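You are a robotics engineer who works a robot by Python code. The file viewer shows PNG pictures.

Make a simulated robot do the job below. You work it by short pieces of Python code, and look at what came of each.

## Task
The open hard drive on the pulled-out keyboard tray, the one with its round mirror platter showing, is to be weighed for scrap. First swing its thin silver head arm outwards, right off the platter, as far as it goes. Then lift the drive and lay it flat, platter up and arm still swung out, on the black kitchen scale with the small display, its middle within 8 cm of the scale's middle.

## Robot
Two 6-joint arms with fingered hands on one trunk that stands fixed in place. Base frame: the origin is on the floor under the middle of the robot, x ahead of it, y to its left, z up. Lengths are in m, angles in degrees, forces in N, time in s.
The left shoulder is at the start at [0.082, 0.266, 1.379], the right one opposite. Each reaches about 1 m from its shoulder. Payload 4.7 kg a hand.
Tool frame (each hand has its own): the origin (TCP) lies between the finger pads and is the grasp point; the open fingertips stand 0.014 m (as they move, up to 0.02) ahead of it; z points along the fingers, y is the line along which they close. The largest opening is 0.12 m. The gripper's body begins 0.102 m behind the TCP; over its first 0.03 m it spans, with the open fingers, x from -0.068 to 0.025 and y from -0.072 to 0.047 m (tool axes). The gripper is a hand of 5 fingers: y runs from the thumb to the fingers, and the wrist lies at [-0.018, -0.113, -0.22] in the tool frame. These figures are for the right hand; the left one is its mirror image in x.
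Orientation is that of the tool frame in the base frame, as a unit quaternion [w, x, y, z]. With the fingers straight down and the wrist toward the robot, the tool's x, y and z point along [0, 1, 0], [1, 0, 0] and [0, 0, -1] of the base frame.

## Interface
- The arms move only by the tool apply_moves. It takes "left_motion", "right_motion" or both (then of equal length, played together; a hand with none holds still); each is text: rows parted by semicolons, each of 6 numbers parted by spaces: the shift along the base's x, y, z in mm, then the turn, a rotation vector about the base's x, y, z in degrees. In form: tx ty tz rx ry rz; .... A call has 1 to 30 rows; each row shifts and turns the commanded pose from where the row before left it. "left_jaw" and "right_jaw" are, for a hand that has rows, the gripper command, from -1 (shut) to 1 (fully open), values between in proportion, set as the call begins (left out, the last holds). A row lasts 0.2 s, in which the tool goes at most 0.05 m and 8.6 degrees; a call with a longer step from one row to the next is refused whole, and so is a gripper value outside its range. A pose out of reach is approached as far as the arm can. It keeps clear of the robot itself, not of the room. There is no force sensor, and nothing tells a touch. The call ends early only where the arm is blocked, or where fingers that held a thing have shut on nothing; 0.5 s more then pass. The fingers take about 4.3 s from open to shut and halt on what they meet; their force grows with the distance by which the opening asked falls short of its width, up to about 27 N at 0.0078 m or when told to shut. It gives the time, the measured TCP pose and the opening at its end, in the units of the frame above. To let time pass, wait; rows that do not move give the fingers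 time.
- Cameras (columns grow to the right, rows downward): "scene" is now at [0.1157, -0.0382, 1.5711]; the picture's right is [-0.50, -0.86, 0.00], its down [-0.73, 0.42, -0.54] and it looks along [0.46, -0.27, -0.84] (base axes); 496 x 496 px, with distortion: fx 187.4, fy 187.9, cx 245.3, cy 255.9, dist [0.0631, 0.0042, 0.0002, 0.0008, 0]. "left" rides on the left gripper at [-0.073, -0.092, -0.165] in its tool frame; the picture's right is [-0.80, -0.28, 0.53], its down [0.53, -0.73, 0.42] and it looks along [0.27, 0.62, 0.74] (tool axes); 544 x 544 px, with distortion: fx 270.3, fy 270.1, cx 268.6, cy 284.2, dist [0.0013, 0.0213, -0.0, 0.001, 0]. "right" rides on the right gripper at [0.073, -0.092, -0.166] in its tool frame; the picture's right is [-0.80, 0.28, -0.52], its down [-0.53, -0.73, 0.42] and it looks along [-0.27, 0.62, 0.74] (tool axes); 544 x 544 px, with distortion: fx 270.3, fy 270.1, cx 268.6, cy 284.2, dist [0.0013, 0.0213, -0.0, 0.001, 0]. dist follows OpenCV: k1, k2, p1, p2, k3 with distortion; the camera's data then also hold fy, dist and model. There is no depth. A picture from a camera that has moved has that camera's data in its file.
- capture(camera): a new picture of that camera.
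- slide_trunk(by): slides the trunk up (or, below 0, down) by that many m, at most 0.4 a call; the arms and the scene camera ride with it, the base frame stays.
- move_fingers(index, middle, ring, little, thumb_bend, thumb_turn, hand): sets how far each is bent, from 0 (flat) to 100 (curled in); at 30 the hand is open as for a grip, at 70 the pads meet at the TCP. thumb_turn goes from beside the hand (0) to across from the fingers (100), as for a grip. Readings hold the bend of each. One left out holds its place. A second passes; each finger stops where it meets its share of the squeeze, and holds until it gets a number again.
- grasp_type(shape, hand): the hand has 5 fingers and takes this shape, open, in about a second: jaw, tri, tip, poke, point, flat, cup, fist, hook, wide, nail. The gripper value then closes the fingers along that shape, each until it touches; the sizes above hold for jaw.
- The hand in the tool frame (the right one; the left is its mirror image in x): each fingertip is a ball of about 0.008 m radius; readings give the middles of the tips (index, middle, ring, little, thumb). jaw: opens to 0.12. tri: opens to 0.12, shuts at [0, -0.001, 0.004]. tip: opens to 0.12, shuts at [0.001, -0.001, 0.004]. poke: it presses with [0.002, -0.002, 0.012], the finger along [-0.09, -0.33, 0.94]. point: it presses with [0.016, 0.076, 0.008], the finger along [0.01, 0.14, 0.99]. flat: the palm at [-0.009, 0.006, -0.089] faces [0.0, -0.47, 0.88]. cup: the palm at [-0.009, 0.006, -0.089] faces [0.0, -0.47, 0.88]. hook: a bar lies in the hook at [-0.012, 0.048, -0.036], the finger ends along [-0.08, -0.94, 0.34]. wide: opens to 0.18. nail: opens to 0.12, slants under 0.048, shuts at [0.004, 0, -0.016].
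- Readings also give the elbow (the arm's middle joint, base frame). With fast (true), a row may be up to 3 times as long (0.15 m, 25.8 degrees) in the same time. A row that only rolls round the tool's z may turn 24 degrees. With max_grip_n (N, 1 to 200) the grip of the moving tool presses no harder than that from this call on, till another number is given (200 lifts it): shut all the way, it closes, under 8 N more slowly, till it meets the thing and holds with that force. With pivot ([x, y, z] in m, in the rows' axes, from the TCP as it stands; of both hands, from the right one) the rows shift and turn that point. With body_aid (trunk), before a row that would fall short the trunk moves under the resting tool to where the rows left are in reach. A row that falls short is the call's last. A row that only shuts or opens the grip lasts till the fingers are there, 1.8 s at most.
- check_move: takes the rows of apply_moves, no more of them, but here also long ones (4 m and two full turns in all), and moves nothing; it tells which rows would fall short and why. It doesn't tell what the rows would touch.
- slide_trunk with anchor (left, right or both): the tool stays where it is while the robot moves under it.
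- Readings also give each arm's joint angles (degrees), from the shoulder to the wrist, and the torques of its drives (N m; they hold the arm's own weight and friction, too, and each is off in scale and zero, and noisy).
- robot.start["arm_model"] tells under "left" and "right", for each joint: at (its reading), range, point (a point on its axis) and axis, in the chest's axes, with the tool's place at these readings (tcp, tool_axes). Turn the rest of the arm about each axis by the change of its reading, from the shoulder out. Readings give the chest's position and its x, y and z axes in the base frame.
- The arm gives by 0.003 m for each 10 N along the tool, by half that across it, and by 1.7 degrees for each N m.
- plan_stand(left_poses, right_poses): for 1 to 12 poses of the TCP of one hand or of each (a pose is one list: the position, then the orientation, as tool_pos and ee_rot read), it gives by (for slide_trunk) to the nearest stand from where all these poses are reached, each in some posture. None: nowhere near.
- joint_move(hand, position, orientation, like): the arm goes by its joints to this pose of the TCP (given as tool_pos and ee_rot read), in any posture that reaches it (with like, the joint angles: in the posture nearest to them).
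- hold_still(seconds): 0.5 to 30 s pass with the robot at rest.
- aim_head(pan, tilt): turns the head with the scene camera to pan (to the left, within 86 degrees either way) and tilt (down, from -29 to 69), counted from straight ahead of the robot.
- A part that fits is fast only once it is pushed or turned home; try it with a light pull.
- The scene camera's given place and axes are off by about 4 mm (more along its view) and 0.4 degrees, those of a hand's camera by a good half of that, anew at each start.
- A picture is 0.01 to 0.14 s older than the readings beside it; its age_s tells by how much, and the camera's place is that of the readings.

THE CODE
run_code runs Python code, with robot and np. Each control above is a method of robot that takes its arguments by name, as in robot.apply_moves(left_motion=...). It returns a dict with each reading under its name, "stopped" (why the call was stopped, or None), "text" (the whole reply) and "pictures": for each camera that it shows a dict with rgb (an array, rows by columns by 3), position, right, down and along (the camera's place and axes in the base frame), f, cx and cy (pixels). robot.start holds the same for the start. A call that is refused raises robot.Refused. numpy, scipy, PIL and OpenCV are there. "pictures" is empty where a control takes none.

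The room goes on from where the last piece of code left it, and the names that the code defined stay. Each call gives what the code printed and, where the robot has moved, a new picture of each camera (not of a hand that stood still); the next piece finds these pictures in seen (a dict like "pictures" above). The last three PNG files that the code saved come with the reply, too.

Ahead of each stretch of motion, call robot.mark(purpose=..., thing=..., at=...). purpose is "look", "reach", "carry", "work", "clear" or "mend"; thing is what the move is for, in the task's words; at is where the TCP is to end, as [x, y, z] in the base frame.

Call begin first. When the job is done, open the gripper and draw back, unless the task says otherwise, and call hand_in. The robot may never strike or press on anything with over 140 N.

Request:
begin()

```text
The code runs in /workdir/runs/start0.
time_s: 0.0
left_tool_pos: [0.7291, 0.2651, 0.9769]
left_ee_rot: [0.0, 0.707, 0.707, 0.0]
left_gripper_width: 0.1196
left_shape: jaw
left_bend: [30.0, 30.0, 30.0, 30.0, 30.0, 97.0]
left_fingertips: [[-0.0065, 0.0688, 0.004], [0.0126, 0.0686, 0.0052], [0.0334, 0.0689, 0.0001], [0.0512, 0.0673, -0.022], [0.0006, -0.0688, 0.003]]
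left_joint angles: [31.4, 12.5, 0.0, 95.3, 9.0, -88.4, 9.8]
left_joint torques: [26.19, 4.41, -0.79, 8.05, -0.27, 1.04, 0.18]
left_elbow: [0.3331, 0.3326, 1.0339]
right_tool_pos: [0.4121, -0.6109, 1.0141]
right_ee_rot: [-0.001, 0.706, 0.708, 0.0]
right_gripper_width: 0.1196
right_shape: jaw
right_bend: [30.0, 30.0, 30.0, 30.0, 30.0, 97.0]
right_fingertips: [[0.007, 0.0678, 0.0048], [-0.013, 0.0685, 0.0054], [-0.0325, 0.069, -0.0001], [-0.0512, 0.0671, -0.0217], [-0.0002, -0.0687, 0.003]]
right_joint angles: [-36.9, 97.5, 0.0, 117.1, 47.9, -22.5, 48.7]
right_joint torques: [6.85, 16.99, 0.92, 0.1, -0.43, 0.88, 0.08]
right_elbow: [0.0395, -0.6905, 1.4324]
trunk travel left (down, up): [-0.852, 0.088]
chest position: [0.0042, -0.002, 1.3757]
chest axes: [[1.0, 0.0, -0.0031], [0.0, 1.0, 0.0017], [0.0031, -0.0017, 1.0]]
head pan, tilt: [-30.2, 57.3]
at 0 s; pictures: scene, right, left
```

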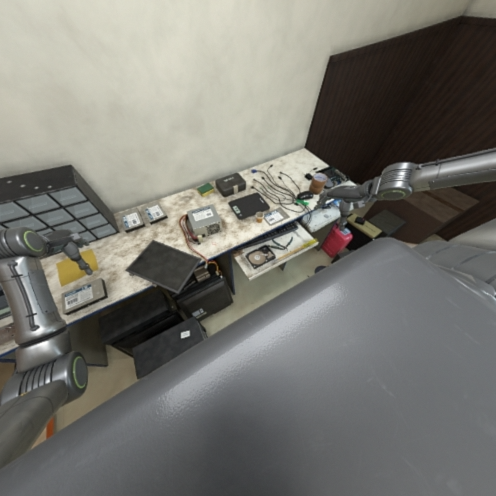

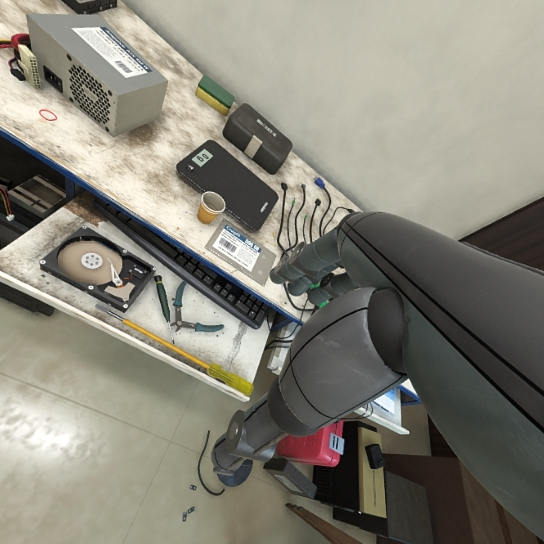

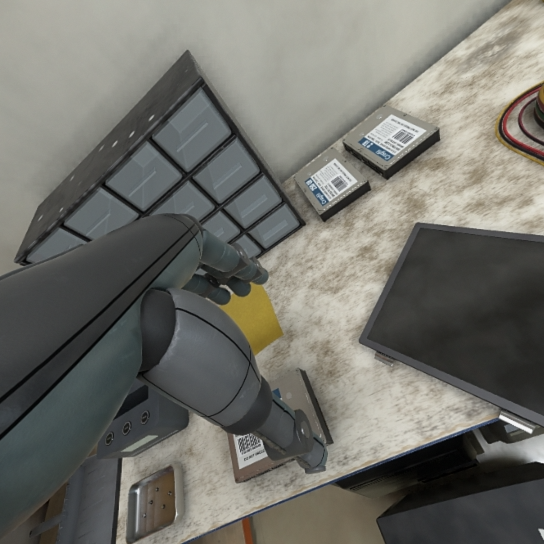

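```python
import cv2, json
from PIL import Image
S=robot.start
print(S.keys())
for k,p in S['pictures'].items():
    print(k,{a:(b if a!='rgb' else b.shape) for a,b in p.items()})
print(S['arm_model'])
def crop(p,box,sc,name):
    im=Image.fromarray(p['rgb']).crop(box); im=im.resize((int(im.width*sc),int(im.height*sc)),Image.BICUBIC); im.save(name)
crop(S['pictures']['right'],(20,190,200,350),5,'a.png')
crop(S['pictures']['scene'],(190,160,350,300),6,'b.png')
crop(S['pictures']['right'],(150,100,330,300),5,'c.png')
```

```text
dict_keys(['stopped', 'text', 'time_s', 'left_tool_pos', 'left_ee_rot', 'left_gripper_width', 'left_shape', 'left_bend', 'left_fingertips', 'left_joint angles', 'left_joint torques', 'left_elbow', 'right_tool_pos', 'right_ee_rot', 'right_gripper_width', 'right_shape', 'right_bend', 'right_fingertips', 'right_joint angles', 'right_joint torques', 'right_elbow', 'trunk travel left (down, up)', 'chest position', 'chest axes', 'head pan, tilt', 'pictures', 'arm_model'])
scene {'position': array([ 0.1157, -0.0382,  1.5711]), 'right': array([-5.036e-01, -8.640e-01,  1.000e-04]), 'down': array([-0.7286,  0.4246, -0.5375]), 'along': array([ 0.4643, -0.2707, -0.8433]), 'f': 187.4, 'cx': 245.3, 'cy': 255.9, 'fy': 187.9, 'dist': array([0.0631, 0.0042, 0.0002, 0.0008, 0.    ]), 'model': 'radial', 'age_s': 0.033, 'rgb': (496, 496, 3)}
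right {'position': array([ 0.3218, -0.5376,  1.1792]), 'right': array([ 0.2817, -0.8045,  0.5229]), 'down': array([-0.732 , -0.5326, -0.4249]), 'along': array([ 0.6203, -0.2632, -0.7389]), 'f': 270.3, 'cx': 268.6, 'cy': 284.2, 'fy': 270.1, 'dist': array([ 0.0013,  0.0213, -0.    ,  0.001 ,  0.    ]), 'model': 'radial', 'age_s': 0.033, 'rgb': (544, 544, 3)}
left {'position': array([0.6385, 0.1914, 1.1414]), 'right': array([-0.2801, -0.8032, -0.5258]), 'down': array([-0.733 ,  0.5326, -0.4233]), 'along': array([ 0.62  ,  0.2667, -0.7379]), 'f': 270.3, 'cx': 268.6, 'cy': 284.2, 'fy': 270.1, 'dist': array([ 0.0013,  0.0213, -0.    ,  0.001 ,  0.    ]), 'model': 'radial', 'age_s': 0.022, 'rgb': (544, 544, 3)}
{'left': {'at': [31.39, 12.5, 0.0, 95.26, 9.01, -88.39, 9.8], 'range': [[-66.0, 170.0], [-23.0, 147.0], [0.0, 0.0], [2.0, 144.0], [-164.0, 164.0], [-115.0, 115.0], [-172.0, 172.0]], 'point': [[0.0657, 0.1936, 0.0002], [0.0774, 0.2682, 0.0032], [0.1442, 0.2902, -0.1038], [0.3277, 0.3367, -0.3373], [0.4306, 0.3242, -0.3028], [0.6081, 0.2869, -0.1753], [0.6414, 0.2868, -0.2191]], 'axis': [[0.0009, -0.9558, -0.2939], [0.8521, -0.1531, 0.5005], [0.0, 0.0, 0.0], [-0.0419, -0.9731, -0.2264], [-0.8007, 0.1682, -0.575], [-0.135, -0.9858, -0.1004], [-0.606, 0.0019, 0.7955]], 'slides': [False, False, False, False, False, False, False], 'tcp': [0.7227, 0.2685, -0.395], 'tool_axes': [[-0.0004, 1.0, -0.0027], [1.0, 0.0004, 0.0052], [0.0052, -0.0027, -1.0]]}, 'right': {'at': [-36.88, 97.52, 0.0, 117.09, 47.86, -22.51, 48.72], 'range': [[-66.0, 170.0], [-23.0, 147.0], [0.0, 0.0], [2.0, 144.0], [-164.0, 164.0], [-115.0, 115.0], [-172.0, 172.0]], 'point': [[0.0657, -0.1889, 0.0009], [0.0523, -0.2631, 0.0052], [0.0393, -0.3888, 0.0263], [0.035, -0.6879, 0.0569], [0.1232, -0.6887, -0.0076],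 [0.2917, -0.6249, -0.1368], [0.325, -0.6249, -0.1805]], 'axis': [[-0.0009, -0.9548, 0.2972], [-0.8017, 0.1783, 0.5705], [0.0, 0.0, 0.0], [0.5891, 0.0739, 0.8047], [0.7599, 0.288, -0.5827], [0.599, -0.6583, 0.4558], [0.6054, -0.0001, -0.7959]], 'slides': [False, False, False, False, False, False, False], 'tcp': [0.4061, -0.6071, -0.3566], 'tool_axes': [[-0.0014, 1.0, -0.0012], [1.0, 0.0014, 0.0045], [0.0045, -0.0012, -1.0]]}}
at 0 s; pictures: a.png, b.png, c.png
```

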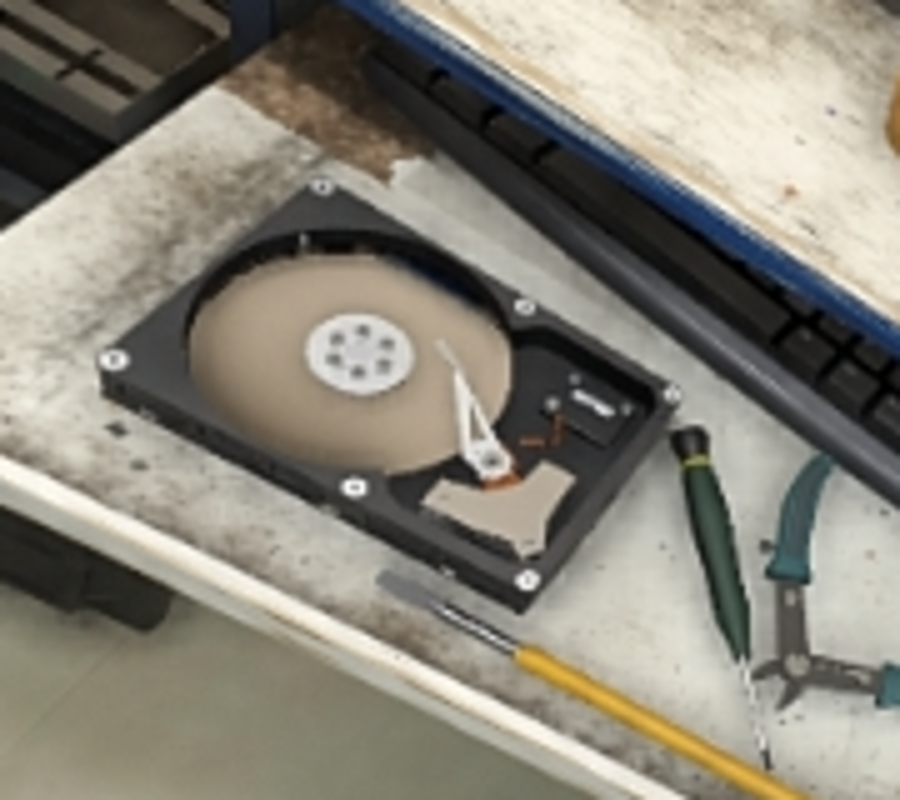

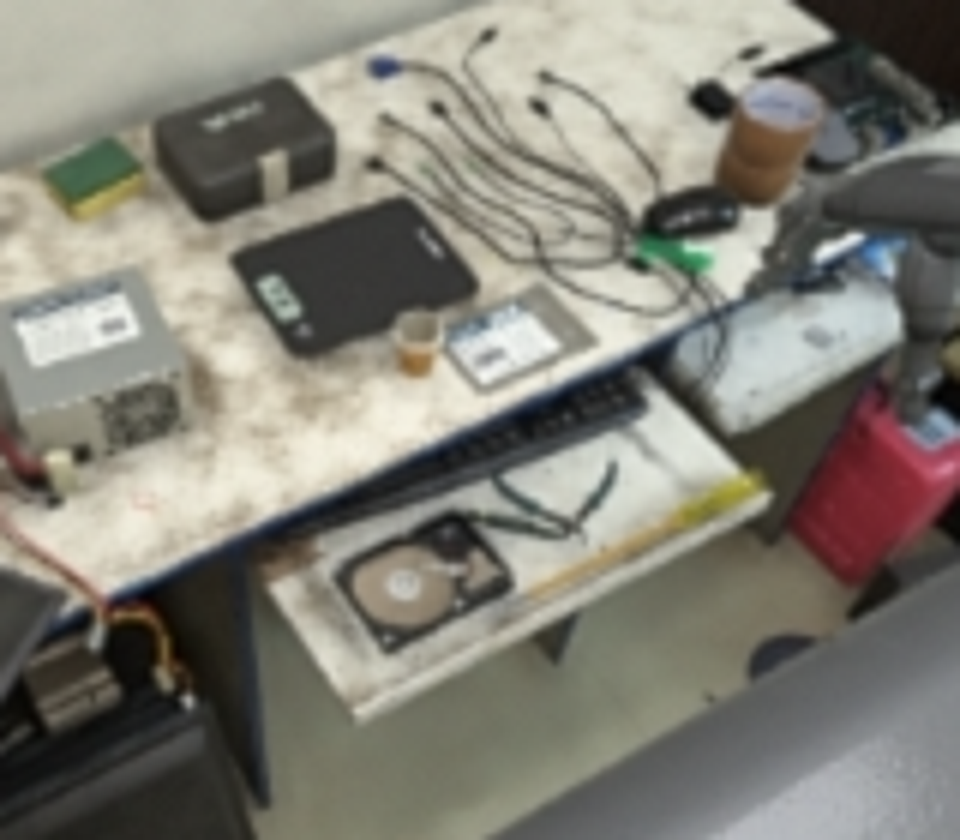

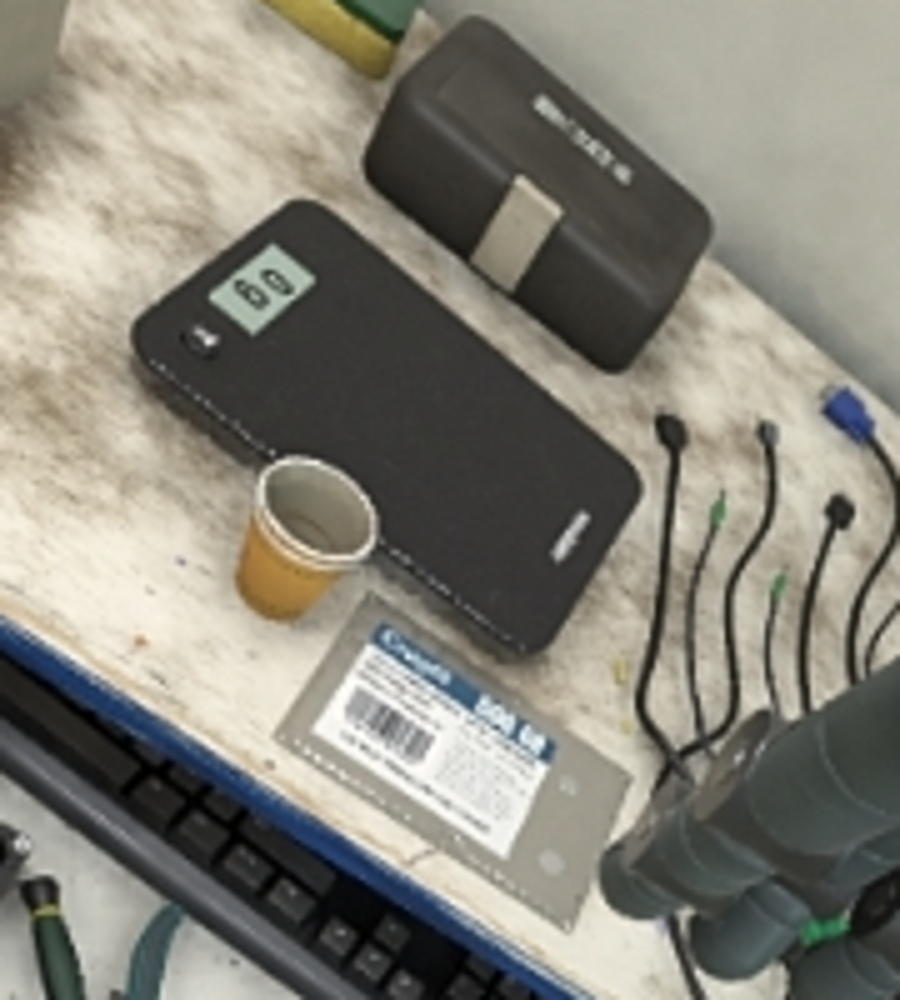

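```python
from scipy.spatial.transform import Rotation as Rot
def KD(p):
    return np.array([[p['f'],0,p['cx']],[0,p.get('fy',p['f']),p['cy']],[0,0,1.]]),np.array(p['dist'],float)
def RM(p):
    R=np.array([p['right'],p['down'],p['along']]).T
    u,s,vt=np.linalg.svd(R); return u@vt
def ray(p,uv):
    K,D=KD(p)
    x=cv2.undistortPointsIter(np.array([[uv]],float),K,D,None,None,(cv2.TERM_CRITERIA_COUNT|cv2.TERM_CRITERIA_EPS,100,1e-9))[0,0]
    d=RM(p)@np.array([x[0],x[1],1]); return np.array(p['position']),d/np.linalg.norm(d)
def proj(p,X):
    K,D=KD(p); X=np.atleast_2d(np.array(X,float))
    Xc=(X-p['position'])@RM(p)
    return cv2.projectPoints(Xc,np.zeros(3),np.zeros(3),K,D)[0][:,0]
def onz(p,uv,z):
    o,d=ray(p,uv); return o+d*(z-o[2])/d[2]
def tri(obs):
    A=np.zeros((3,3));b=np.zeros(3)
    for p,uv in obs:
        o,d=ray(p,uv); M=np.eye(3)-np.outer(d,d);A+=M;b+=M@o
    X=np.linalg.solve(A,b)
    return X,[np.round(proj(p,X)[0]-uv,1) for p,uv in obs]
def uc(box,sc,x,y): return np.array([box[0]+x/sc-0.5,box[1]+y/sc-0.5])
np.set_printoptions(precision=4,suppress=True)
R0=S['pictures']['right'];S0=S['pictures']['scene']
ra=lambda x,y:uc((20,190),5,x,y); sb=lambda x,y:uc((190,160),6,x,y); rc=lambda x,y:uc((150,100),5,x,y)
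for n,a,b in [('hub',ra(360,353),sb(403,583)),('pivot',ra(492,461),sb(462,570)),('c1',ra(322,187),sb(337,572)),('c2',ra(113,359),sb(388,641)),('c3',ra(527,580),sb(507,578)),('c4',ra(672,395),sb(455,515)),
  ('disp',rc(263,288),sb(279,297)),('logo',rc(571,536),sb(430,243)),('cup top',rc(317,511),sb(419,326)),('sc1',rc(297,193),sb(228,258)),('sc2',rc(125,340),sb(297,360)),('sc3',rc(650,480),sb(405,193)),('sc4',rc(532,660),sb(485,287)),
  ('ssd',rc(275,738),sb(480,393)),('ssd2',rc(571,930),sb(598,338)),('trayR',np.array([247,400]),sb(772,497))]:
    print(n,*tri([(R0,a),(S0,b)]))
```

```text
hub [ 0.5746 -0.3833  0.662 ] [array([ 1.3, -1.7]), array([0.3, 0.6])]
pivot [ 0.5618 -0.4413  0.66  ] [array([ 0.6, -0.9]), array([0.2, 0.3])]
c1 [ 0.62   -0.3346  0.6649] [array([-0. ,  0.1]), array([-0., -0.])]
c2 [ 0.5255 -0.3354  0.6696] [array([ 1.1, -1.5]), array([0.3, 0.5])]
c3 [ 0.5325 -0.4759  0.6547] [array([ 1.2, -2. ]), array([0.4, 0.6])]
c4 [ 0.6273 -0.476   0.6513] [array([-0.2,  0.3]), array([-0. , -0.1])]
disp [ 0.8849 -0.4209  0.758 ] [array([-0.3,  0.2]), array([-0. , -0.1])]
logo [ 0.8819 -0.6019  0.7514] [array([-0.7,  0.5]), array([ 0. , -0.4])]
cup top [ 0.7515 -0.5023  0.7888] [array([ 0.5, -0.4]), array([0. , 0.2])]
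sc1 [ 0.9602 -0.4019  0.7592] [array([-0.4,  0.3]), array([-0. , -0.2])]
sc2 [ 0.803  -0.3959  0.755 ] [array([-0.2,  0.2]), array([-0. , -0.1])]
sc3 [ 0.9691 -0.6259  0.7462] [array([-1.1,  0.6]), array([ 0.1, -0.5])]
sc4 [ 0.7971 -0.6147  0.7486] [array([ 0.2, -0.2]), array([-0. ,  0.1])]
ssd [ 0.6879 -0.5376  0.7334] [array([ 1., -1.]), array([0.1, 0.5])]
ssd2 [ 0.6989 -0.6922  0.7197] [array([ 0.6, -0.6]), array([0. , 0.3])]
trayR [ 0.4888 -0.7805  0.629 ] [array([ 0.3, -2.4]), array([0.6, 0.5])]
at 0 s; pictures: none, as the robot has not moved
```

```python
from PIL import ImageDraw
def ortho(p,z,xr,yr,res,name,grid=0.02,img=None):
    # picture: up = +x, right = -y
    xs=np.arange(xr[1],xr[0],-res); ys=np.arange(yr[1],yr[0],-res)
    X,Y=np.meshgrid(xs,ys,indexing='ij')
    uv=proj(p,np.c_[X.ravel(),Y.ravel(),np.full(X.size,z)]).reshape(*X.shape,2).astype(np.float32)
    im=Image.fromarray(cv2.remap(p['rgb'] if img is None else img,uv[...,0],uv[...,1],cv2.INTER_CUBIC))
    d=ImageDraw.Draw(im,'RGBA')
    if grid:
        for x in np.arange(np.ceil(xr[0]/grid)*grid,xr[1],grid):
            r=(xr[1]-x)/res; d.line([(0,r),(im.width,r)],fill=(0,255,255,70)); d.text((2,r),'%.3f'%x,fill=(255,0,0,255))
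        for y in np.arange(np.ceil(yr[0]/grid)*grid,yr[1],grid):
            c=(yr[1]-y)/res; d.line([(c,0),(c,im.height)],fill=(0,255,255,70)); d.text((c,2),'%.3f'%y,fill=(255,0,0,255))
    if name: im.save(name)
    return im
def avgcap(cam,n=6):
    ps=[robot.capture(camera=cam)['pictures'][cam] for i in range(n)]
    p=dict(ps[-1]); p['rgb']=np.mean([q['rgb'] for q in ps],0).round().astype(np.uint8); return p
ortho(R0,0.66,(0.44,0.72),(-0.60,-0.24),0.0004,'a.png')
ortho(R0,0.73,(0.62,1.1),(-0.8,-0.2),0.0007,'b.png',0.05)
q=[0,0.7071,0.7071,0]
print(robot.plan_stand(right_poses=[[0.58,-0.41,0.65]+q,[0.56,-0.41,0.88]+q,[0.88,-0.52,0.77]+q,[0.88,-0.52,0.86]+q])['text'])
```

```text
by: None
at 0 s; pictures: scene, a.png, b.png
```

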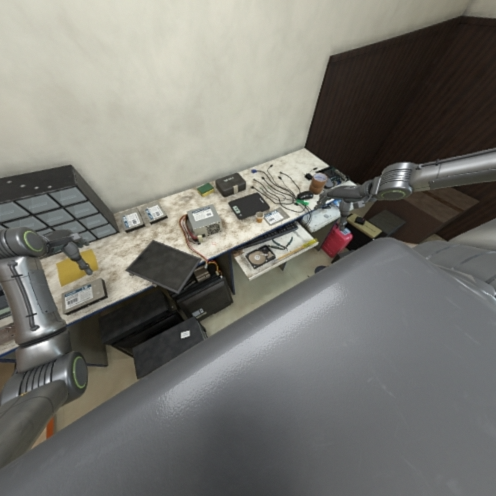

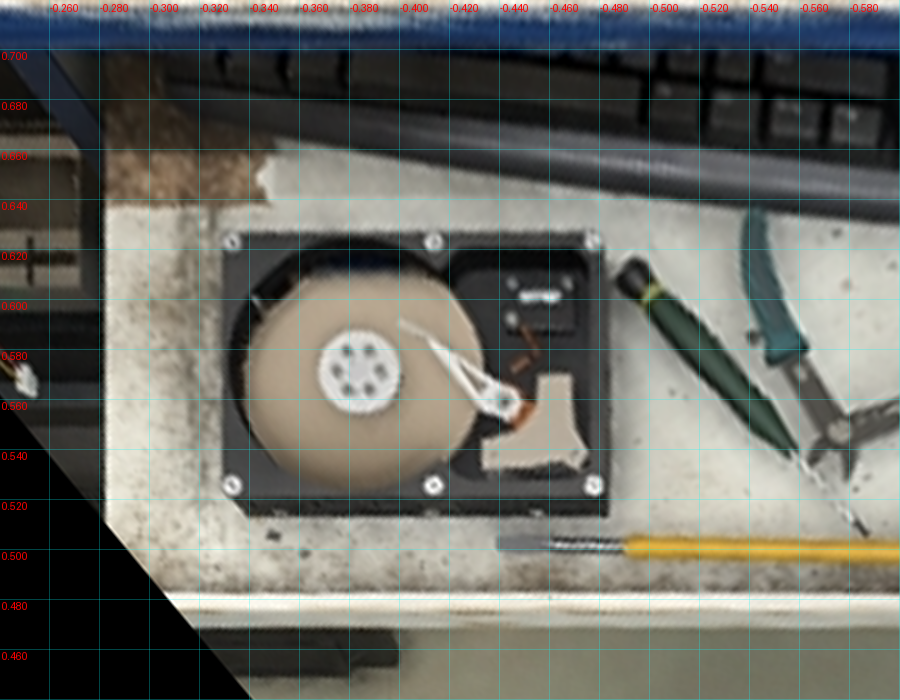

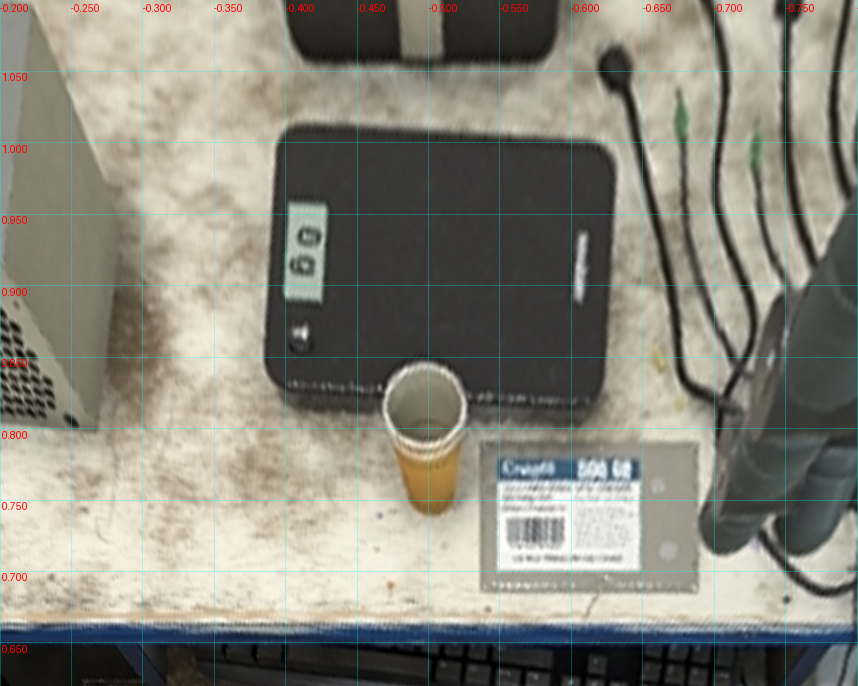

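```python
Rdown=np.array([[0,1,0],[1,0,0],[0,0,-1.]]).T
def quat(R):
    x,y,z,w=Rot.from_matrix(R).as_quat(); return [float(w),float(x),float(y),float(z)]
def mat(q): return Rot.from_quat([q[1],q[2],q[3],q[0]]).as_matrix()
def rv(*v): return Rot.from_rotvec(np.radians(v)).as_matrix()
for P in [[0.58,-0.41,0.65],[0.56,-0.41,0.88],[0.88,-0.52,0.77],[0.88,-0.52,0.86],[0.85,-0.50,0.77]]:
    print(P,[ (t,robot.plan_stand(right_poses=[P+quat(rv(0,t,0)@Rdown)])['by']) for t in (10,0,-10,-20,-30)])
AM=S['arm_model']['right']
from scipy.optimize import least_squares
def fk(q,m=AM):
    R=np.eye(3);t=np.zeros(3);pts=[]
    for i in range(7):
        p=np.array(m['point'][i]);a=np.array(m['axis'][i])
        pts.append(R@p+t)
        if np.linalg.norm(a)>0.5:
            Ri=Rot.from_rotvec(a/np.linalg.norm(a)*np.radians(q[i]-m['at'][i])).as_matrix()
            t=t+R@(p-Ri@p);R=R@Ri
    return R@np.array(m['tcp'])+t,R@np.array(m['tool_axes']).T,np.array(pts)
chest0=np.array(S['chest position'])
def ik(P,R,dz=0,q0=None,m=AM):
    c=chest0+[0,0,dz]; idx=[0,1,3,4,5,6]; rg=np.array(m['range'])[idx]
    q0=np.array(m['at'] if q0 is None else q0,float)
    def f(x):
        q=np.zeros(7);q[idx]=x;p,r,_=fk(q,m)
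        return np.r_[(p+c-P),0.2*Rot.from_matrix(r@R.T).as_rotvec()]
    s=least_squares(f,np.clip(q0[idx],rg[:,0]+.01,rg[:,1]-.01),bounds=(rg[:,0],rg[:,1]),x_scale=50)
    q=np.zeros(7);q[idx]=s.x
    return q,np.linalg.norm(s.fun),fk(q,m)[2]+c
for dz in (0,-0.1,-0.2,-0.3,-0.4):
    for P,t in [([0.58,-0.41,0.65],0),([0.58,-0.41,0.65],-15),([0.87,-0.51,0.77],0),([0.87,-0.51,0.77],-15),([0.87,-0.51,0.77],-25)]:
        q,e,pts=ik(np.array(P),rv(0,t,0)@Rdown,dz); print(dz,P,t,q.round(0),round(e,4),pts[3].round(2))
```

```text
[0.58, -0.41, 0.65] [(10, -0.2), (0, -0.1), (-10, -0.1), (-20, -0.1), (-30, -0.1)]
[0.56, -0.41, 0.88] [(10, 0.0), (0, 0.0), (-10, 0.0), (-20, 0.0), (-30, 0.0)]
[0.88, -0.52, 0.77] [(10, None), (0, None), (-10, None), (-20, -0.4), (-30, -0.4)]
[0.88, -0.52, 0.86] [(10, None), (0, None), (-10, None), (-20, -0.3), (-30, -0.3)]
[0.85, -0.5, 0.77] [(10, None), (0, None), (-10, -0.4), (-20, -0.4), (-30, -0.4)]
0 [0.58, -0.41, 0.65] 0 [  7.  18.   0.  68.  22. -40.  -7.] 0.0 [ 0.16 -0.39  0.98]
0 [0.58, -0.41, 0.65] -15 [  2.  16.   0.  68.  31. -20. -17.] 0.0 [ 0.12 -0.39  0.97]
0 [0.87, -0.51, 0.77] 0 [ 50.  25.   0.  10.  45. -23. -32.] 0.053 [ 0.43 -0.39  1.17]
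0 [0.87, -0.51, 0.77] -15 [ 47.  25.   0.  10.  81. -14. -66.] 0.0368 [ 0.42 -0.4   1.15]
0 [0.87, -0.51, 0.77] -25 [  44.   24.    0.   10.  124.  -14. -108.] 0.0335 [ 0.41 -0.4   1.13]
-0.1 [0.58, -0.41, 0.65] 0 [  5.  21.   0.  88.  21. -56.   1.] 0.0 [ 0.14 -0.42  0.88]
-0.1 [0.58, -0.41, 0.65] -15 [ -2.  20.   0.  90.  21. -36.  -1.] 0.0 [ 0.09 -0.41  0.87]
-0.1 [0.87, -0.51, 0.77] 0 [ 57.  29.   0.  10.  43. -35. -30.] 0.0161 [ 0.46 -0.41  1.12]
-0.1 [0.87, -0.51, 0.77] -15 [ 45.  29.   0.  27.  52. -29. -33.] 0.0 [ 0.41 -0.43  1.05]
-0.1 [0.87, -0.51, 0.77] -25 [ 39.  29.   0.  34.  64. -21. -42.] 0.0 [ 0.37 -0.44  1.02]
-0.2 [0.58, -0.41, 0.65] 0 [  6.  27.   0. 103.  23. -71.   8.] 0.0 [ 0.15 -0.46  0.8 ]
-0.2 [0.58, -0.41, 0.65] -15 [ -2.  25.   0. 106.  20. -51.   8.] 0.0 [ 0.09 -0.45  0.79]
-0.2 [0.87, -0.51, 0.77] 0 [ 55.  33.   0.  30.  36. -54. -17.] 0.0 [ 0.44 -0.43  1.02]
-0.2 [0.87, -0.51, 0.77] -15 [ 42.  33.   0.  51.  39. -45. -12.] 0.0 [ 0.38 -0.46  0.95]
-0.2 [0.87, -0.51, 0.77] -25 [ 36.  33.   0.  56.  42. -34. -13.] 0.0 [ 0.35 -0.47  0.92]
-0.3 [0.58, -0.41, 0.65] 0 [ 10.  34.   0. 114.  28. -84.  16.] 0.0 [ 0.18 -0.5   0.73]
-0.3 [0.58, -0.41, 0.65] -15 [  1.  33.   0. 118.  22. -65.  17.] 0.0 [ 0.11 -0.5   0.72]
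-0.3 [0.87, -0.51, 0.77] 0 [ 56.  36.   0.  43.  35. -68. -11.] 0.0 [ 0.44 -0.46  0.94]
-0.3 [0.87, -0.51, 0.77] -15 [ 44.  37.   0.  61.  37. -57.  -5.] 0.0 [ 0.39 -0.48  0.87]
-0.3 [0.87, -0.51, 0.77] -25 [ 38.  38.   0.  67.  38. -46.  -4.] 0.0 [ 0.36 -0.49  0.84]
-0.4 [0.58, -0.41, 0.65] 0 [ 17.  42.   0. 121.  37. -94.  25.] 0.0 [ 0.22 -0.55  0.69]
-0.4 [0.58, -0.41, 0.65] -15 [  8.  43.   0. 127.  29. -77.  27.] 0.0 [ 0.16 -0.56  0.67]
-0.4 [0.87, -0.51, 0.77] 0 [ 62.  39.   0.  47.  35. -77.  -8.] 0.0 [ 0.45 -0.46  0.88]
-0.4 [0.87, -0.51, 0.77] -15 [ 50.  41.   0.  65.  38. -67.  -2.] 0.0 [ 0.41 -0.5   0.82]
-0.4 [0.87, -0.51, 0.77] -25 [ 43.  42.   0.  73.  38. -56.   1.] 0.0 [ 0.38 -0.51  0.79]
at 0 s; pictures: scene
```

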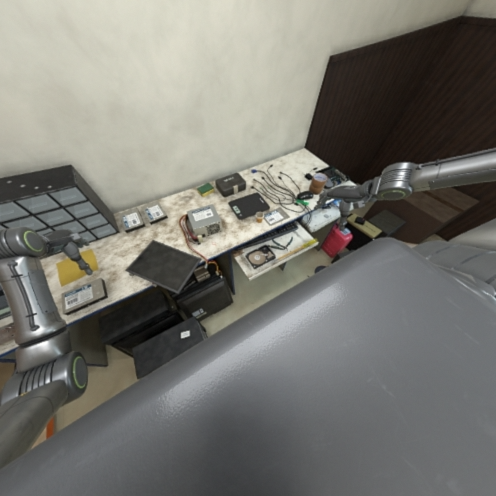

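```python
AL=S['arm_model']['left']
for dz in (0,-0.1,-0.15,-0.2,-0.25,-0.3):
    q,e,pts=ik(np.array(S['left_tool_pos']),Rdown,dz,m=AL); print('L',dz,q.round(0),round(e,4),pts[3].round(2))
    q,e,pts=ik(np.array(S['right_tool_pos']),Rdown,dz); print('R',dz,q.round(0),round(e,4),pts[3].round(2))
for dz in (-0.2,-0.23,-0.25,-0.28):
    for P in ([0.88,-0.51,0.765],[0.88,-0.51,0.83],[0.52,-0.41,0.85],[0.57,-0.4,0.645]):
        q,e,pts=ik(np.array(P),Rdown,dz); print(dz,P,q.round(0),round(e,4),pts[3].round(2))
```

```text
L 0 [ 32.  12.   0.  94.   9. -88.  10.] 0.0 [0.33 0.33 1.04]
R 0 [-34.  94.   0. 116.  52. -25.  42.] 0.0 [ 0.03 -0.69  1.41]
L -0.1 [  39.   16.    0.  100.   13. -101.   13.] 0.0 [0.38 0.35 0.98]
R -0.1 [-30. 110.   0. 116.  75. -30.  36.] 0.0493 [ 0.1  -0.67  1.41]
L -0.15 [  43.   18.    0.  102.   15. -106.   15.] 0.0 [0.4  0.36 0.96]
R -0.15 [-19. 110.   0. 113.  88. -45.  26.] 0.0672 [ 0.1  -0.67  1.36]
L -0.2 [  48.   20.    0.  102.   18. -111.   17.] 0.0 [0.43 0.36 0.94]
R -0.2 [ -9. 110.   0. 111.  96. -57.  21.] 0.0777 [ 0.1  -0.67  1.32]
L -0.25 [  53.   23.    0.  102.   21. -115.   18.] 0.0023 [0.45 0.37 0.93]
R -0.25 [  1. 110.   0. 107. 100. -67.  18.] 0.0822 [ 0.1  -0.67  1.27]
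L -0.3 [  57.   26.    0.  101.   27. -115.   21.] 0.0147 [0.46 0.39 0.91]
R -0.3 [  9. 110.   0. 104. 104. -76.  16.] 0.0815 [ 0.1  -0.67  1.23]
-0.2 [0.88, -0.51, 0.765] [ 61.  32.   0.  16.  38. -48. -23.] 0.0 [ 0.47 -0.42  1.05]
-0.2 [0.88, -0.51, 0.83] [ 58.  34.   0.  34.  35. -61. -15.] 0.0 [ 0.45 -0.44  1.04]
-0.2 [0.52, -0.41, 0.85] [ 10.  48.   0. 131.  40. -93.  31.] 0.0 [ 0.17 -0.58  0.9 ]
-0.2 [0.57, -0.4, 0.645] [  4.  25.   0. 105.  22. -71.   8.] 0.0 [ 0.14 -0.45  0.79]
-0.23 [0.88, -0.51, 0.765] [ 58.  33.   0.  27.  36. -55. -18.] 0.0 [ 0.45 -0.43  1.01]
-0.23 [0.88, -0.51, 0.83] [ 58.  35.   0.  37.  34. -64. -13.] 0.0 [ 0.45 -0.45  1.02]
-0.23 [0.52, -0.41, 0.85] [ 13.  51.   0. 132.  44. -95.  35.] 0.0 [ 0.18 -0.6   0.9 ]
-0.23 [0.57, -0.4, 0.645] [  5.  27.   0. 108.  23. -75.  10.] 0.0 [ 0.15 -0.46  0.77]
-0.25 [0.88, -0.51, 0.765] [ 57.  34.   0.  31.  35. -58. -16.] 0.0 [ 0.45 -0.44  0.99]
-0.25 [0.88, -0.51, 0.83] [ 59.  36.   0.  39.  34. -67. -12.] 0.0 [ 0.45 -0.45  1.01]
-0.25 [0.52, -0.41, 0.85] [ 15.  54.   0. 133.  47. -96.  37.] 0.0 [ 0.19 -0.61  0.9 ]
-0.25 [0.57, -0.4, 0.645] [  6.  28.   0. 111.  24. -78.  12.] 0.0 [ 0.15 -0.47  0.76]
-0.28 [0.88, -0.51, 0.765] [ 58.  35.   0.  36.  35. -63. -14.] 0.0 [ 0.45 -0.44  0.97]
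-0.28 [0.88, -0.51, 0.83] [ 60.  37.   0.  41.  34. -70. -11.] 0.0 [ 0.45 -0.45  0.99]
-0.28 [0.52, -0.41, 0.85] [ 18.  57.   0. 134.  51. -97.  40.] 0.0 [ 0.21 -0.62  0.89]
-0.28 [0.57, -0.4, 0.645] [  8.  31.   0. 114.  25. -82.  14.] 0.0 [ 0.16 -0.48  0.74]
at 0 s; pictures: none, as the robot has not moved
```

```python
q=None
for s in np.linspace(0,1,9):
    P=np.array([0.412,-0.611,0.794])*(1-s)+s*np.array([0.565,-0.41,0.74])
    q,e,pts=ik(P,Rdown,-0.22,q); print(q.round(0),round(e,4),pts[3].round(2))
robot.mark(purpose="reach",thing="head arm of the open hard drive",at=[0.412,-0.611,0.794])
r=robot.slide_trunk(by=-0.22,anchor="left"); print(r['text'])
```

```text
[-34.  94.   0. 116.  52. -25.  42.] 0.0 [ 0.03 -0.69  1.19]
[-24.  84.   0. 118.  54. -39.  35.] 0.0 [ 0.02 -0.69  1.12]
[-17.  76.   0. 120.  52. -49.  32.] 0.0 [ 0.03 -0.68  1.05]
[-11.  68.   0. 120.  49. -58.  29.] 0.0 [ 0.05 -0.66  1.  ]
[ -6.  61.   0. 121.  46. -66.  27.] 0.0 [ 0.07 -0.64  0.95]
[ -1.  54.   0. 120.  42. -73.  25.] 0.0 [ 0.09 -0.61  0.91]
[  2.  47.   0. 120.  38. -78.  23.] 0.0 [ 0.12 -0.58  0.87]
[  6.  41.   0. 119.  34. -82.  20.] 0.0 [ 0.14 -0.55  0.84]
[  9.  35.   0. 117.  29. -85.  18.] 0.0 [ 0.17 -0.51  0.82]
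time_s: 3.9
left_tool_pos: [0.729, 0.2658, 0.976]
left_ee_rot: [-0.001, 0.707, 0.707, 0.0]
left_gripper_width: 0.1196
left_shape: jaw
left_bend: [30.0, 30.0, 30.0, 30.0, 30.0, 97.0]
left_fingertips: [[-0.0065, 0.0688, 0.004], [0.0126, 0.0686, 0.0052], [0.0334, 0.0689, 0.0001], [0.0512, 0.0673, -0.022], [0.0006, -0.0688, 0.003]]
left_joint angles: [50.2, 21.6, 0.0, 102.9, 19.7, -113.6, 17.8]
left_joint torques: [29.06, 7.43, -0.67, 5.81, -0.44, 1.1, 0.2]
left_elbow: [0.4319, 0.3687, 0.935]
right_tool_pos: [0.4116, -0.6102, 0.7952]
right_ee_rot: [-0.003, 0.706, 0.708, 0.0]
right_gripper_width: 0.1196
right_shape: jaw
right_bend: [30.0, 30.0, 30.0, 30.0, 30.0, 97.0]
right_fingertips: [[0.007, 0.0678, 0.0048], [-0.013, 0.0685, 0.0054], [-0.0325, 0.069, -0.0001], [-0.0512, 0.0671, -0.0217], [-0.0002, -0.0687, 0.003]]
right_joint angles: [-36.7, 97.4, 0.0, 116.9, 48.6, -22.6, 47.8]
right_joint torques: [6.26, 16.24, 0.36, 0.1, -0.33, 0.73, 0.09]
right_elbow: [0.037, -0.6932, 1.213]
trunk travel left (down, up): [-0.632, 0.308]
chest position: [0.0038, -0.0009, 1.1565]
chest axes: [[1.0, 0.0, -0.0034], [0.0, 1.0, 0.0016], [0.0034, -0.0016, 1.0]]
head pan, tilt: [-30.2, 57.3]
at 4 s; pictures: scene, right
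```

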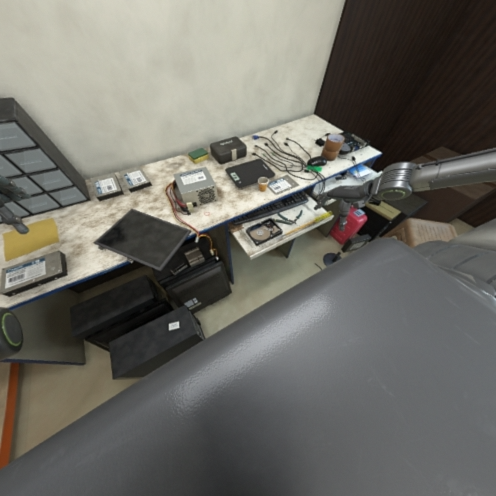

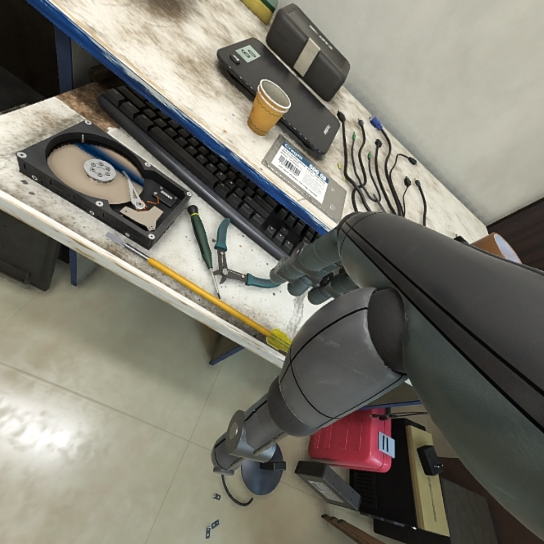

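```python
R1=avgcap('right'); S1=avgcap('scene')
crop(R1,(10,105,200,260),5,'a.png')
crop(R1,(200,10,370,230),5,'c.png')
crop(S1,(200,125,340,265),6,'b.png')
```

```text
at 4 s; pictures: a.png, c.png, b.png
```

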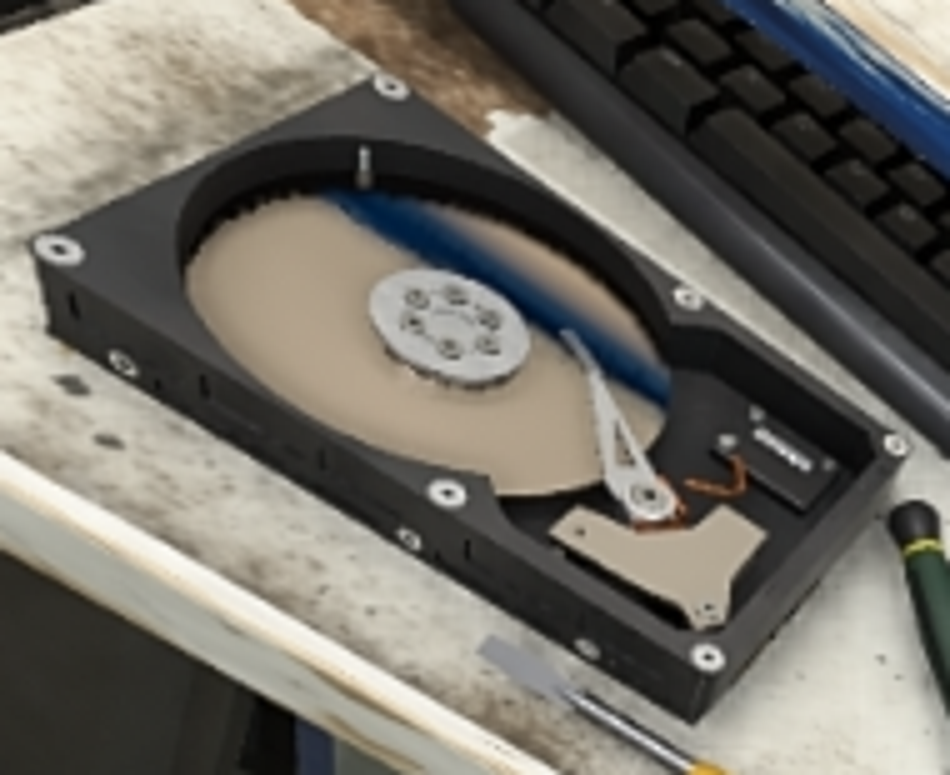

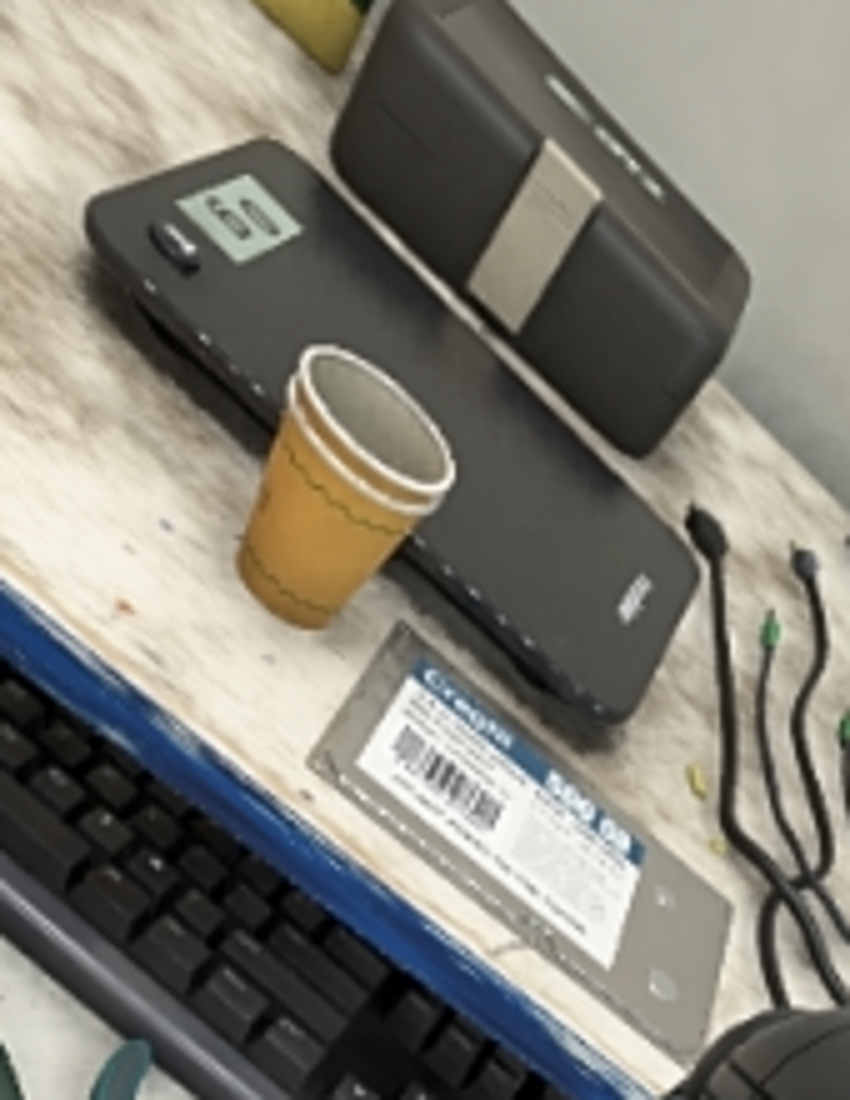

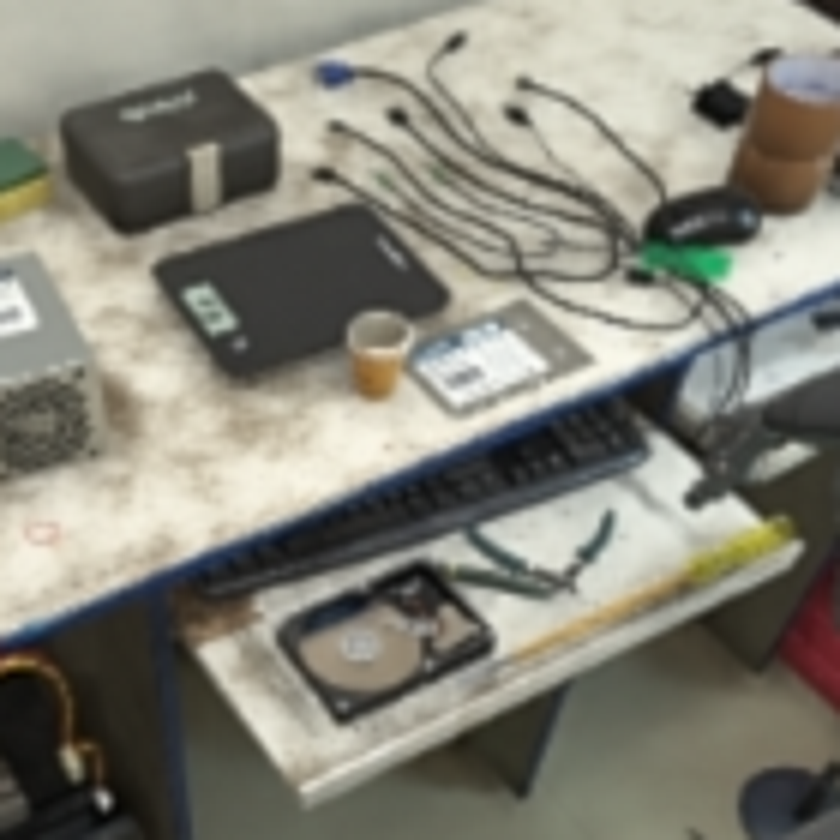

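```python
ra1=lambda x,y:uc((10,105),5,x,y); rc1=lambda x,y:uc((200,10),5,x,y); sb1=lambda x,y:uc((200,125),6,x,y)
OBS={}
for n,a,b in [('hub',ra(360,353),ra1(451,323)),('pivot',ra(492,461),ra1(648,497)),('tip',ra(440,342),ra1(565,331)),('c1',ra(322,187),ra1(390,86)),('c2',ra(113,359),ra1(58,249)),('c3',ra(527,580),ra1(708,656)),('c4',ra(672,395),ra1(895,443)),('m1',ra(525,307),ra1(687,297)),('m2',ra(354,487),ra1(447,492)),
  ('spot',ra(117,429),ra1(71,383)),('spot2',ra(139,464),ra1(108,440)),('bot3',ra(520,614),ra1(695,724)),('mag',ra(576,477),ra1(767,535)),
  ('disp',rc(263,288),rc1(240,219)),('logo',rc(571,536),rc1(635,599)),('cup top',rc(317,509),rc1(377,420)),('red',rc(141,641),rc1(125,606)),('blue',rc(180,561),rc1(166,525)),('yel',rc(620,670),rc1(697,781)),('btn',rc(204,337),rc1(178,240))]:
    OBS[n]=[(R0,a),(R1,b)]
    print(n,*tri(OBS[n]))
print(tri(OBS['disp']+[(S1,sb1(208,310))]),tri(OBS['logo']+[(S1,sb1(392,253))]),tri(OBS['hub']+[(S1,sb1(360,647))]))
```

```text
hub [ 0.5669 -0.3858  0.669 ] [array([-0.2, -0. ]), array([0.2, 0.1])]
pivot [ 0.5558 -0.443   0.6684] [array([-0., -0.]), array([0., 0.])]
tip [ 0.5874 -0.4016  0.6673] [array([-0.3, -0. ]), array([0.4, 0.1])]
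c1 [ 0.6129 -0.3392  0.6772] [array([-0.2, -0. ]), array([0.2, 0.1])]
c2 [ 0.5197 -0.3381  0.6755] [array([-0.4,  0. ]), array([0.6, 0.1])]
c3 [ 0.5202 -0.479   0.6747] [array([0.1, 0. ]), array([-0.1, -0. ])]
c4 [ 0.6131 -0.479   0.6772] [array([0., 0.]), array([-0., -0.])]
m1 [ 0.6134 -0.4171  0.6767] [array([-0.1, -0. ]), array([0.2, 0.1])]
m2 [ 0.5201 -0.4165  0.6749] [array([-0.1, -0. ]), array([0.2, 0. ])]
spot [ 0.5084 -0.3459  0.6523] [array([-0.4,  0. ]), array([0.7, 0.1])]
spot2 [ 0.5021 -0.3576  0.6502] [array([-0.4,  0. ]), array([0.7, 0. ])]
bot3 [ 0.5171 -0.482   0.6513] [array([0.3, 0.1]), array([-0.4, -0.2])]
mag [ 0.5663 -0.4692  0.6692] [array([-0., -0.]), array([0., 0.])]
disp [ 0.8757 -0.423   0.7658] [array([-0.1, -0. ]), array([0.1, 0.1])]
logo [ 0.8644 -0.601   0.7672] [array([0.1, 0.1]), array([-0.2, -0.2])]
cup top [ 0.7366 -0.503   0.8016] [array([0.1, 0.1]), array([-0.2, -0.2])]
red [ 0.6758 -0.4758  0.7484] [array([0.1, 0. ]), array([-0.1, -0.1])]
blue [ 0.7218 -0.4683  0.7488] [array([0.2, 0.1]), array([-0.2, -0.2])]
yel [ 0.8262 -0.6556  0.7495] [array([0.1, 0.1]), array([-0.2, -0.2])]
btn [ 0.8181 -0.421   0.7699] [array([-0.1, -0.1]), array([0.1, 0.1])]
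(array([ 0.8832, -0.4207,  0.7608]), [array([-0.3, -0.4]), array([-0.9,  1.3]), array([ 0.1, -0.5])]) (array([ 0.8739, -0.601 ,  0.7601]), [array([-0.2, -0.2]), array([-2. ,  1.1]), array([ 0.3, -0.8])]) (array([ 0.572 , -0.383 ,  0.6632]), [array([ 0.1, -1.1]), array([0.5, 0.2]), array([0.3, 0.4])])
at 4 s; pictures: none, as the robot has not moved
```

```python
def rows(a): return '; '.join(' '.join('%.2f'%v for v in r) for r in a)
def show(r):
    print('stopped:',r['stopped'],'t',r['time_s'])
    for k in ('right_tool_pos','right_ee_rot','right_gripper_width','right_bend','right_fingertips','right_joint angles','right_joint torques','chest position'): print(k,r[k])
def ease(n):
    s=np.linspace(0,1,n+1); return s*s*(3-2*s)
def line(P0,P1,n,rot=(0,0,0)):
    d=np.diff(ease(n)); return np.c_[np.outer(d,(np.array(P1)-P0)*1000),np.outer(d,rot)]
tgt=np.array([0.565,-0.412,0.725])
robot.mark(purpose="reach",thing="head arm of the open hard drive",at=tgt.tolist())
mv=rows(line(np.array(r['right_tool_pos']),tgt,10))
print(robot.check_move(right_motion=mv)['text'])
r=robot.grasp_type(shape="poke",hand="right")
r=robot.apply_moves(right_motion=mv); show(r)
```

```text
every row is in reach
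right fingertips at the last pose, as now bent (base frame): [[0.631, -0.404, 0.722], [0.631, -0.424, 0.721], [0.632, -0.444, 0.726], [0.63, -0.462, 0.748], [0.494, -0.411, 0.723]]
stopped: None t 8.8
right_tool_pos [0.5629, -0.4112, 0.7255]
right_ee_rot [-0.001, 0.706, 0.708, 0.0]
right_gripper_width 0.0
right_bend [71.0, 93.0, 95.0, 96.0, 100.0, 100.0]
right_fingertips [[0.0028, 0.0002, 0.0032], [-0.0109, -0.0042, -0.0557], [-0.0296, -0.0093, -0.0658], [-0.044, -0.01, -0.0729], [0.0068, -0.0032, -0.0489]]
right_joint angles [7.5, 35.0, 0.0, 116.8, 29.0, -83.2, 17.1]
right_joint torques [14.25, 10.85, -0.1, 7.19, -0.45, 1.04, 0.12]
chest position [0.0046, -0.0014, 1.1562]
at 9 s; pictures: scene, right
```

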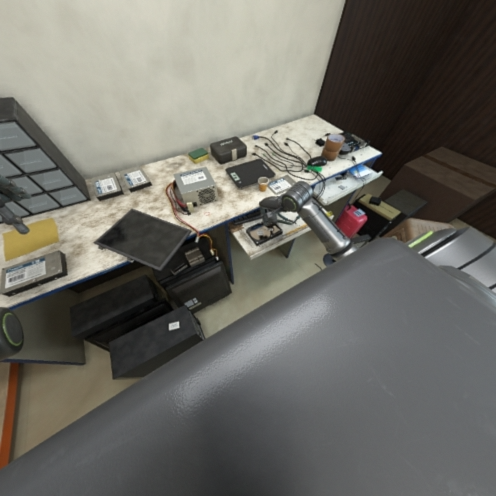

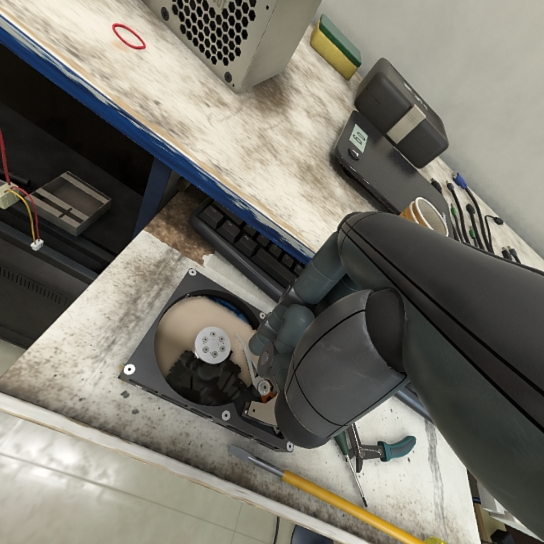

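```python
R2=avgcap('right'); S2=avgcap('scene')
print(R2['position'],seen['right']['position'])
crop(R2,(115,260,305,460),5,'a.png')
crop(R2,(185,305,295,425),8,'b.png')
crop(R2,(320,100,460,250),6,'c.png')
```

```text
[ 0.4711 -0.3393  0.8908] [ 0.4711 -0.3393  0.8908]
at 9 s; pictures: a.png, b.png, c.png
```

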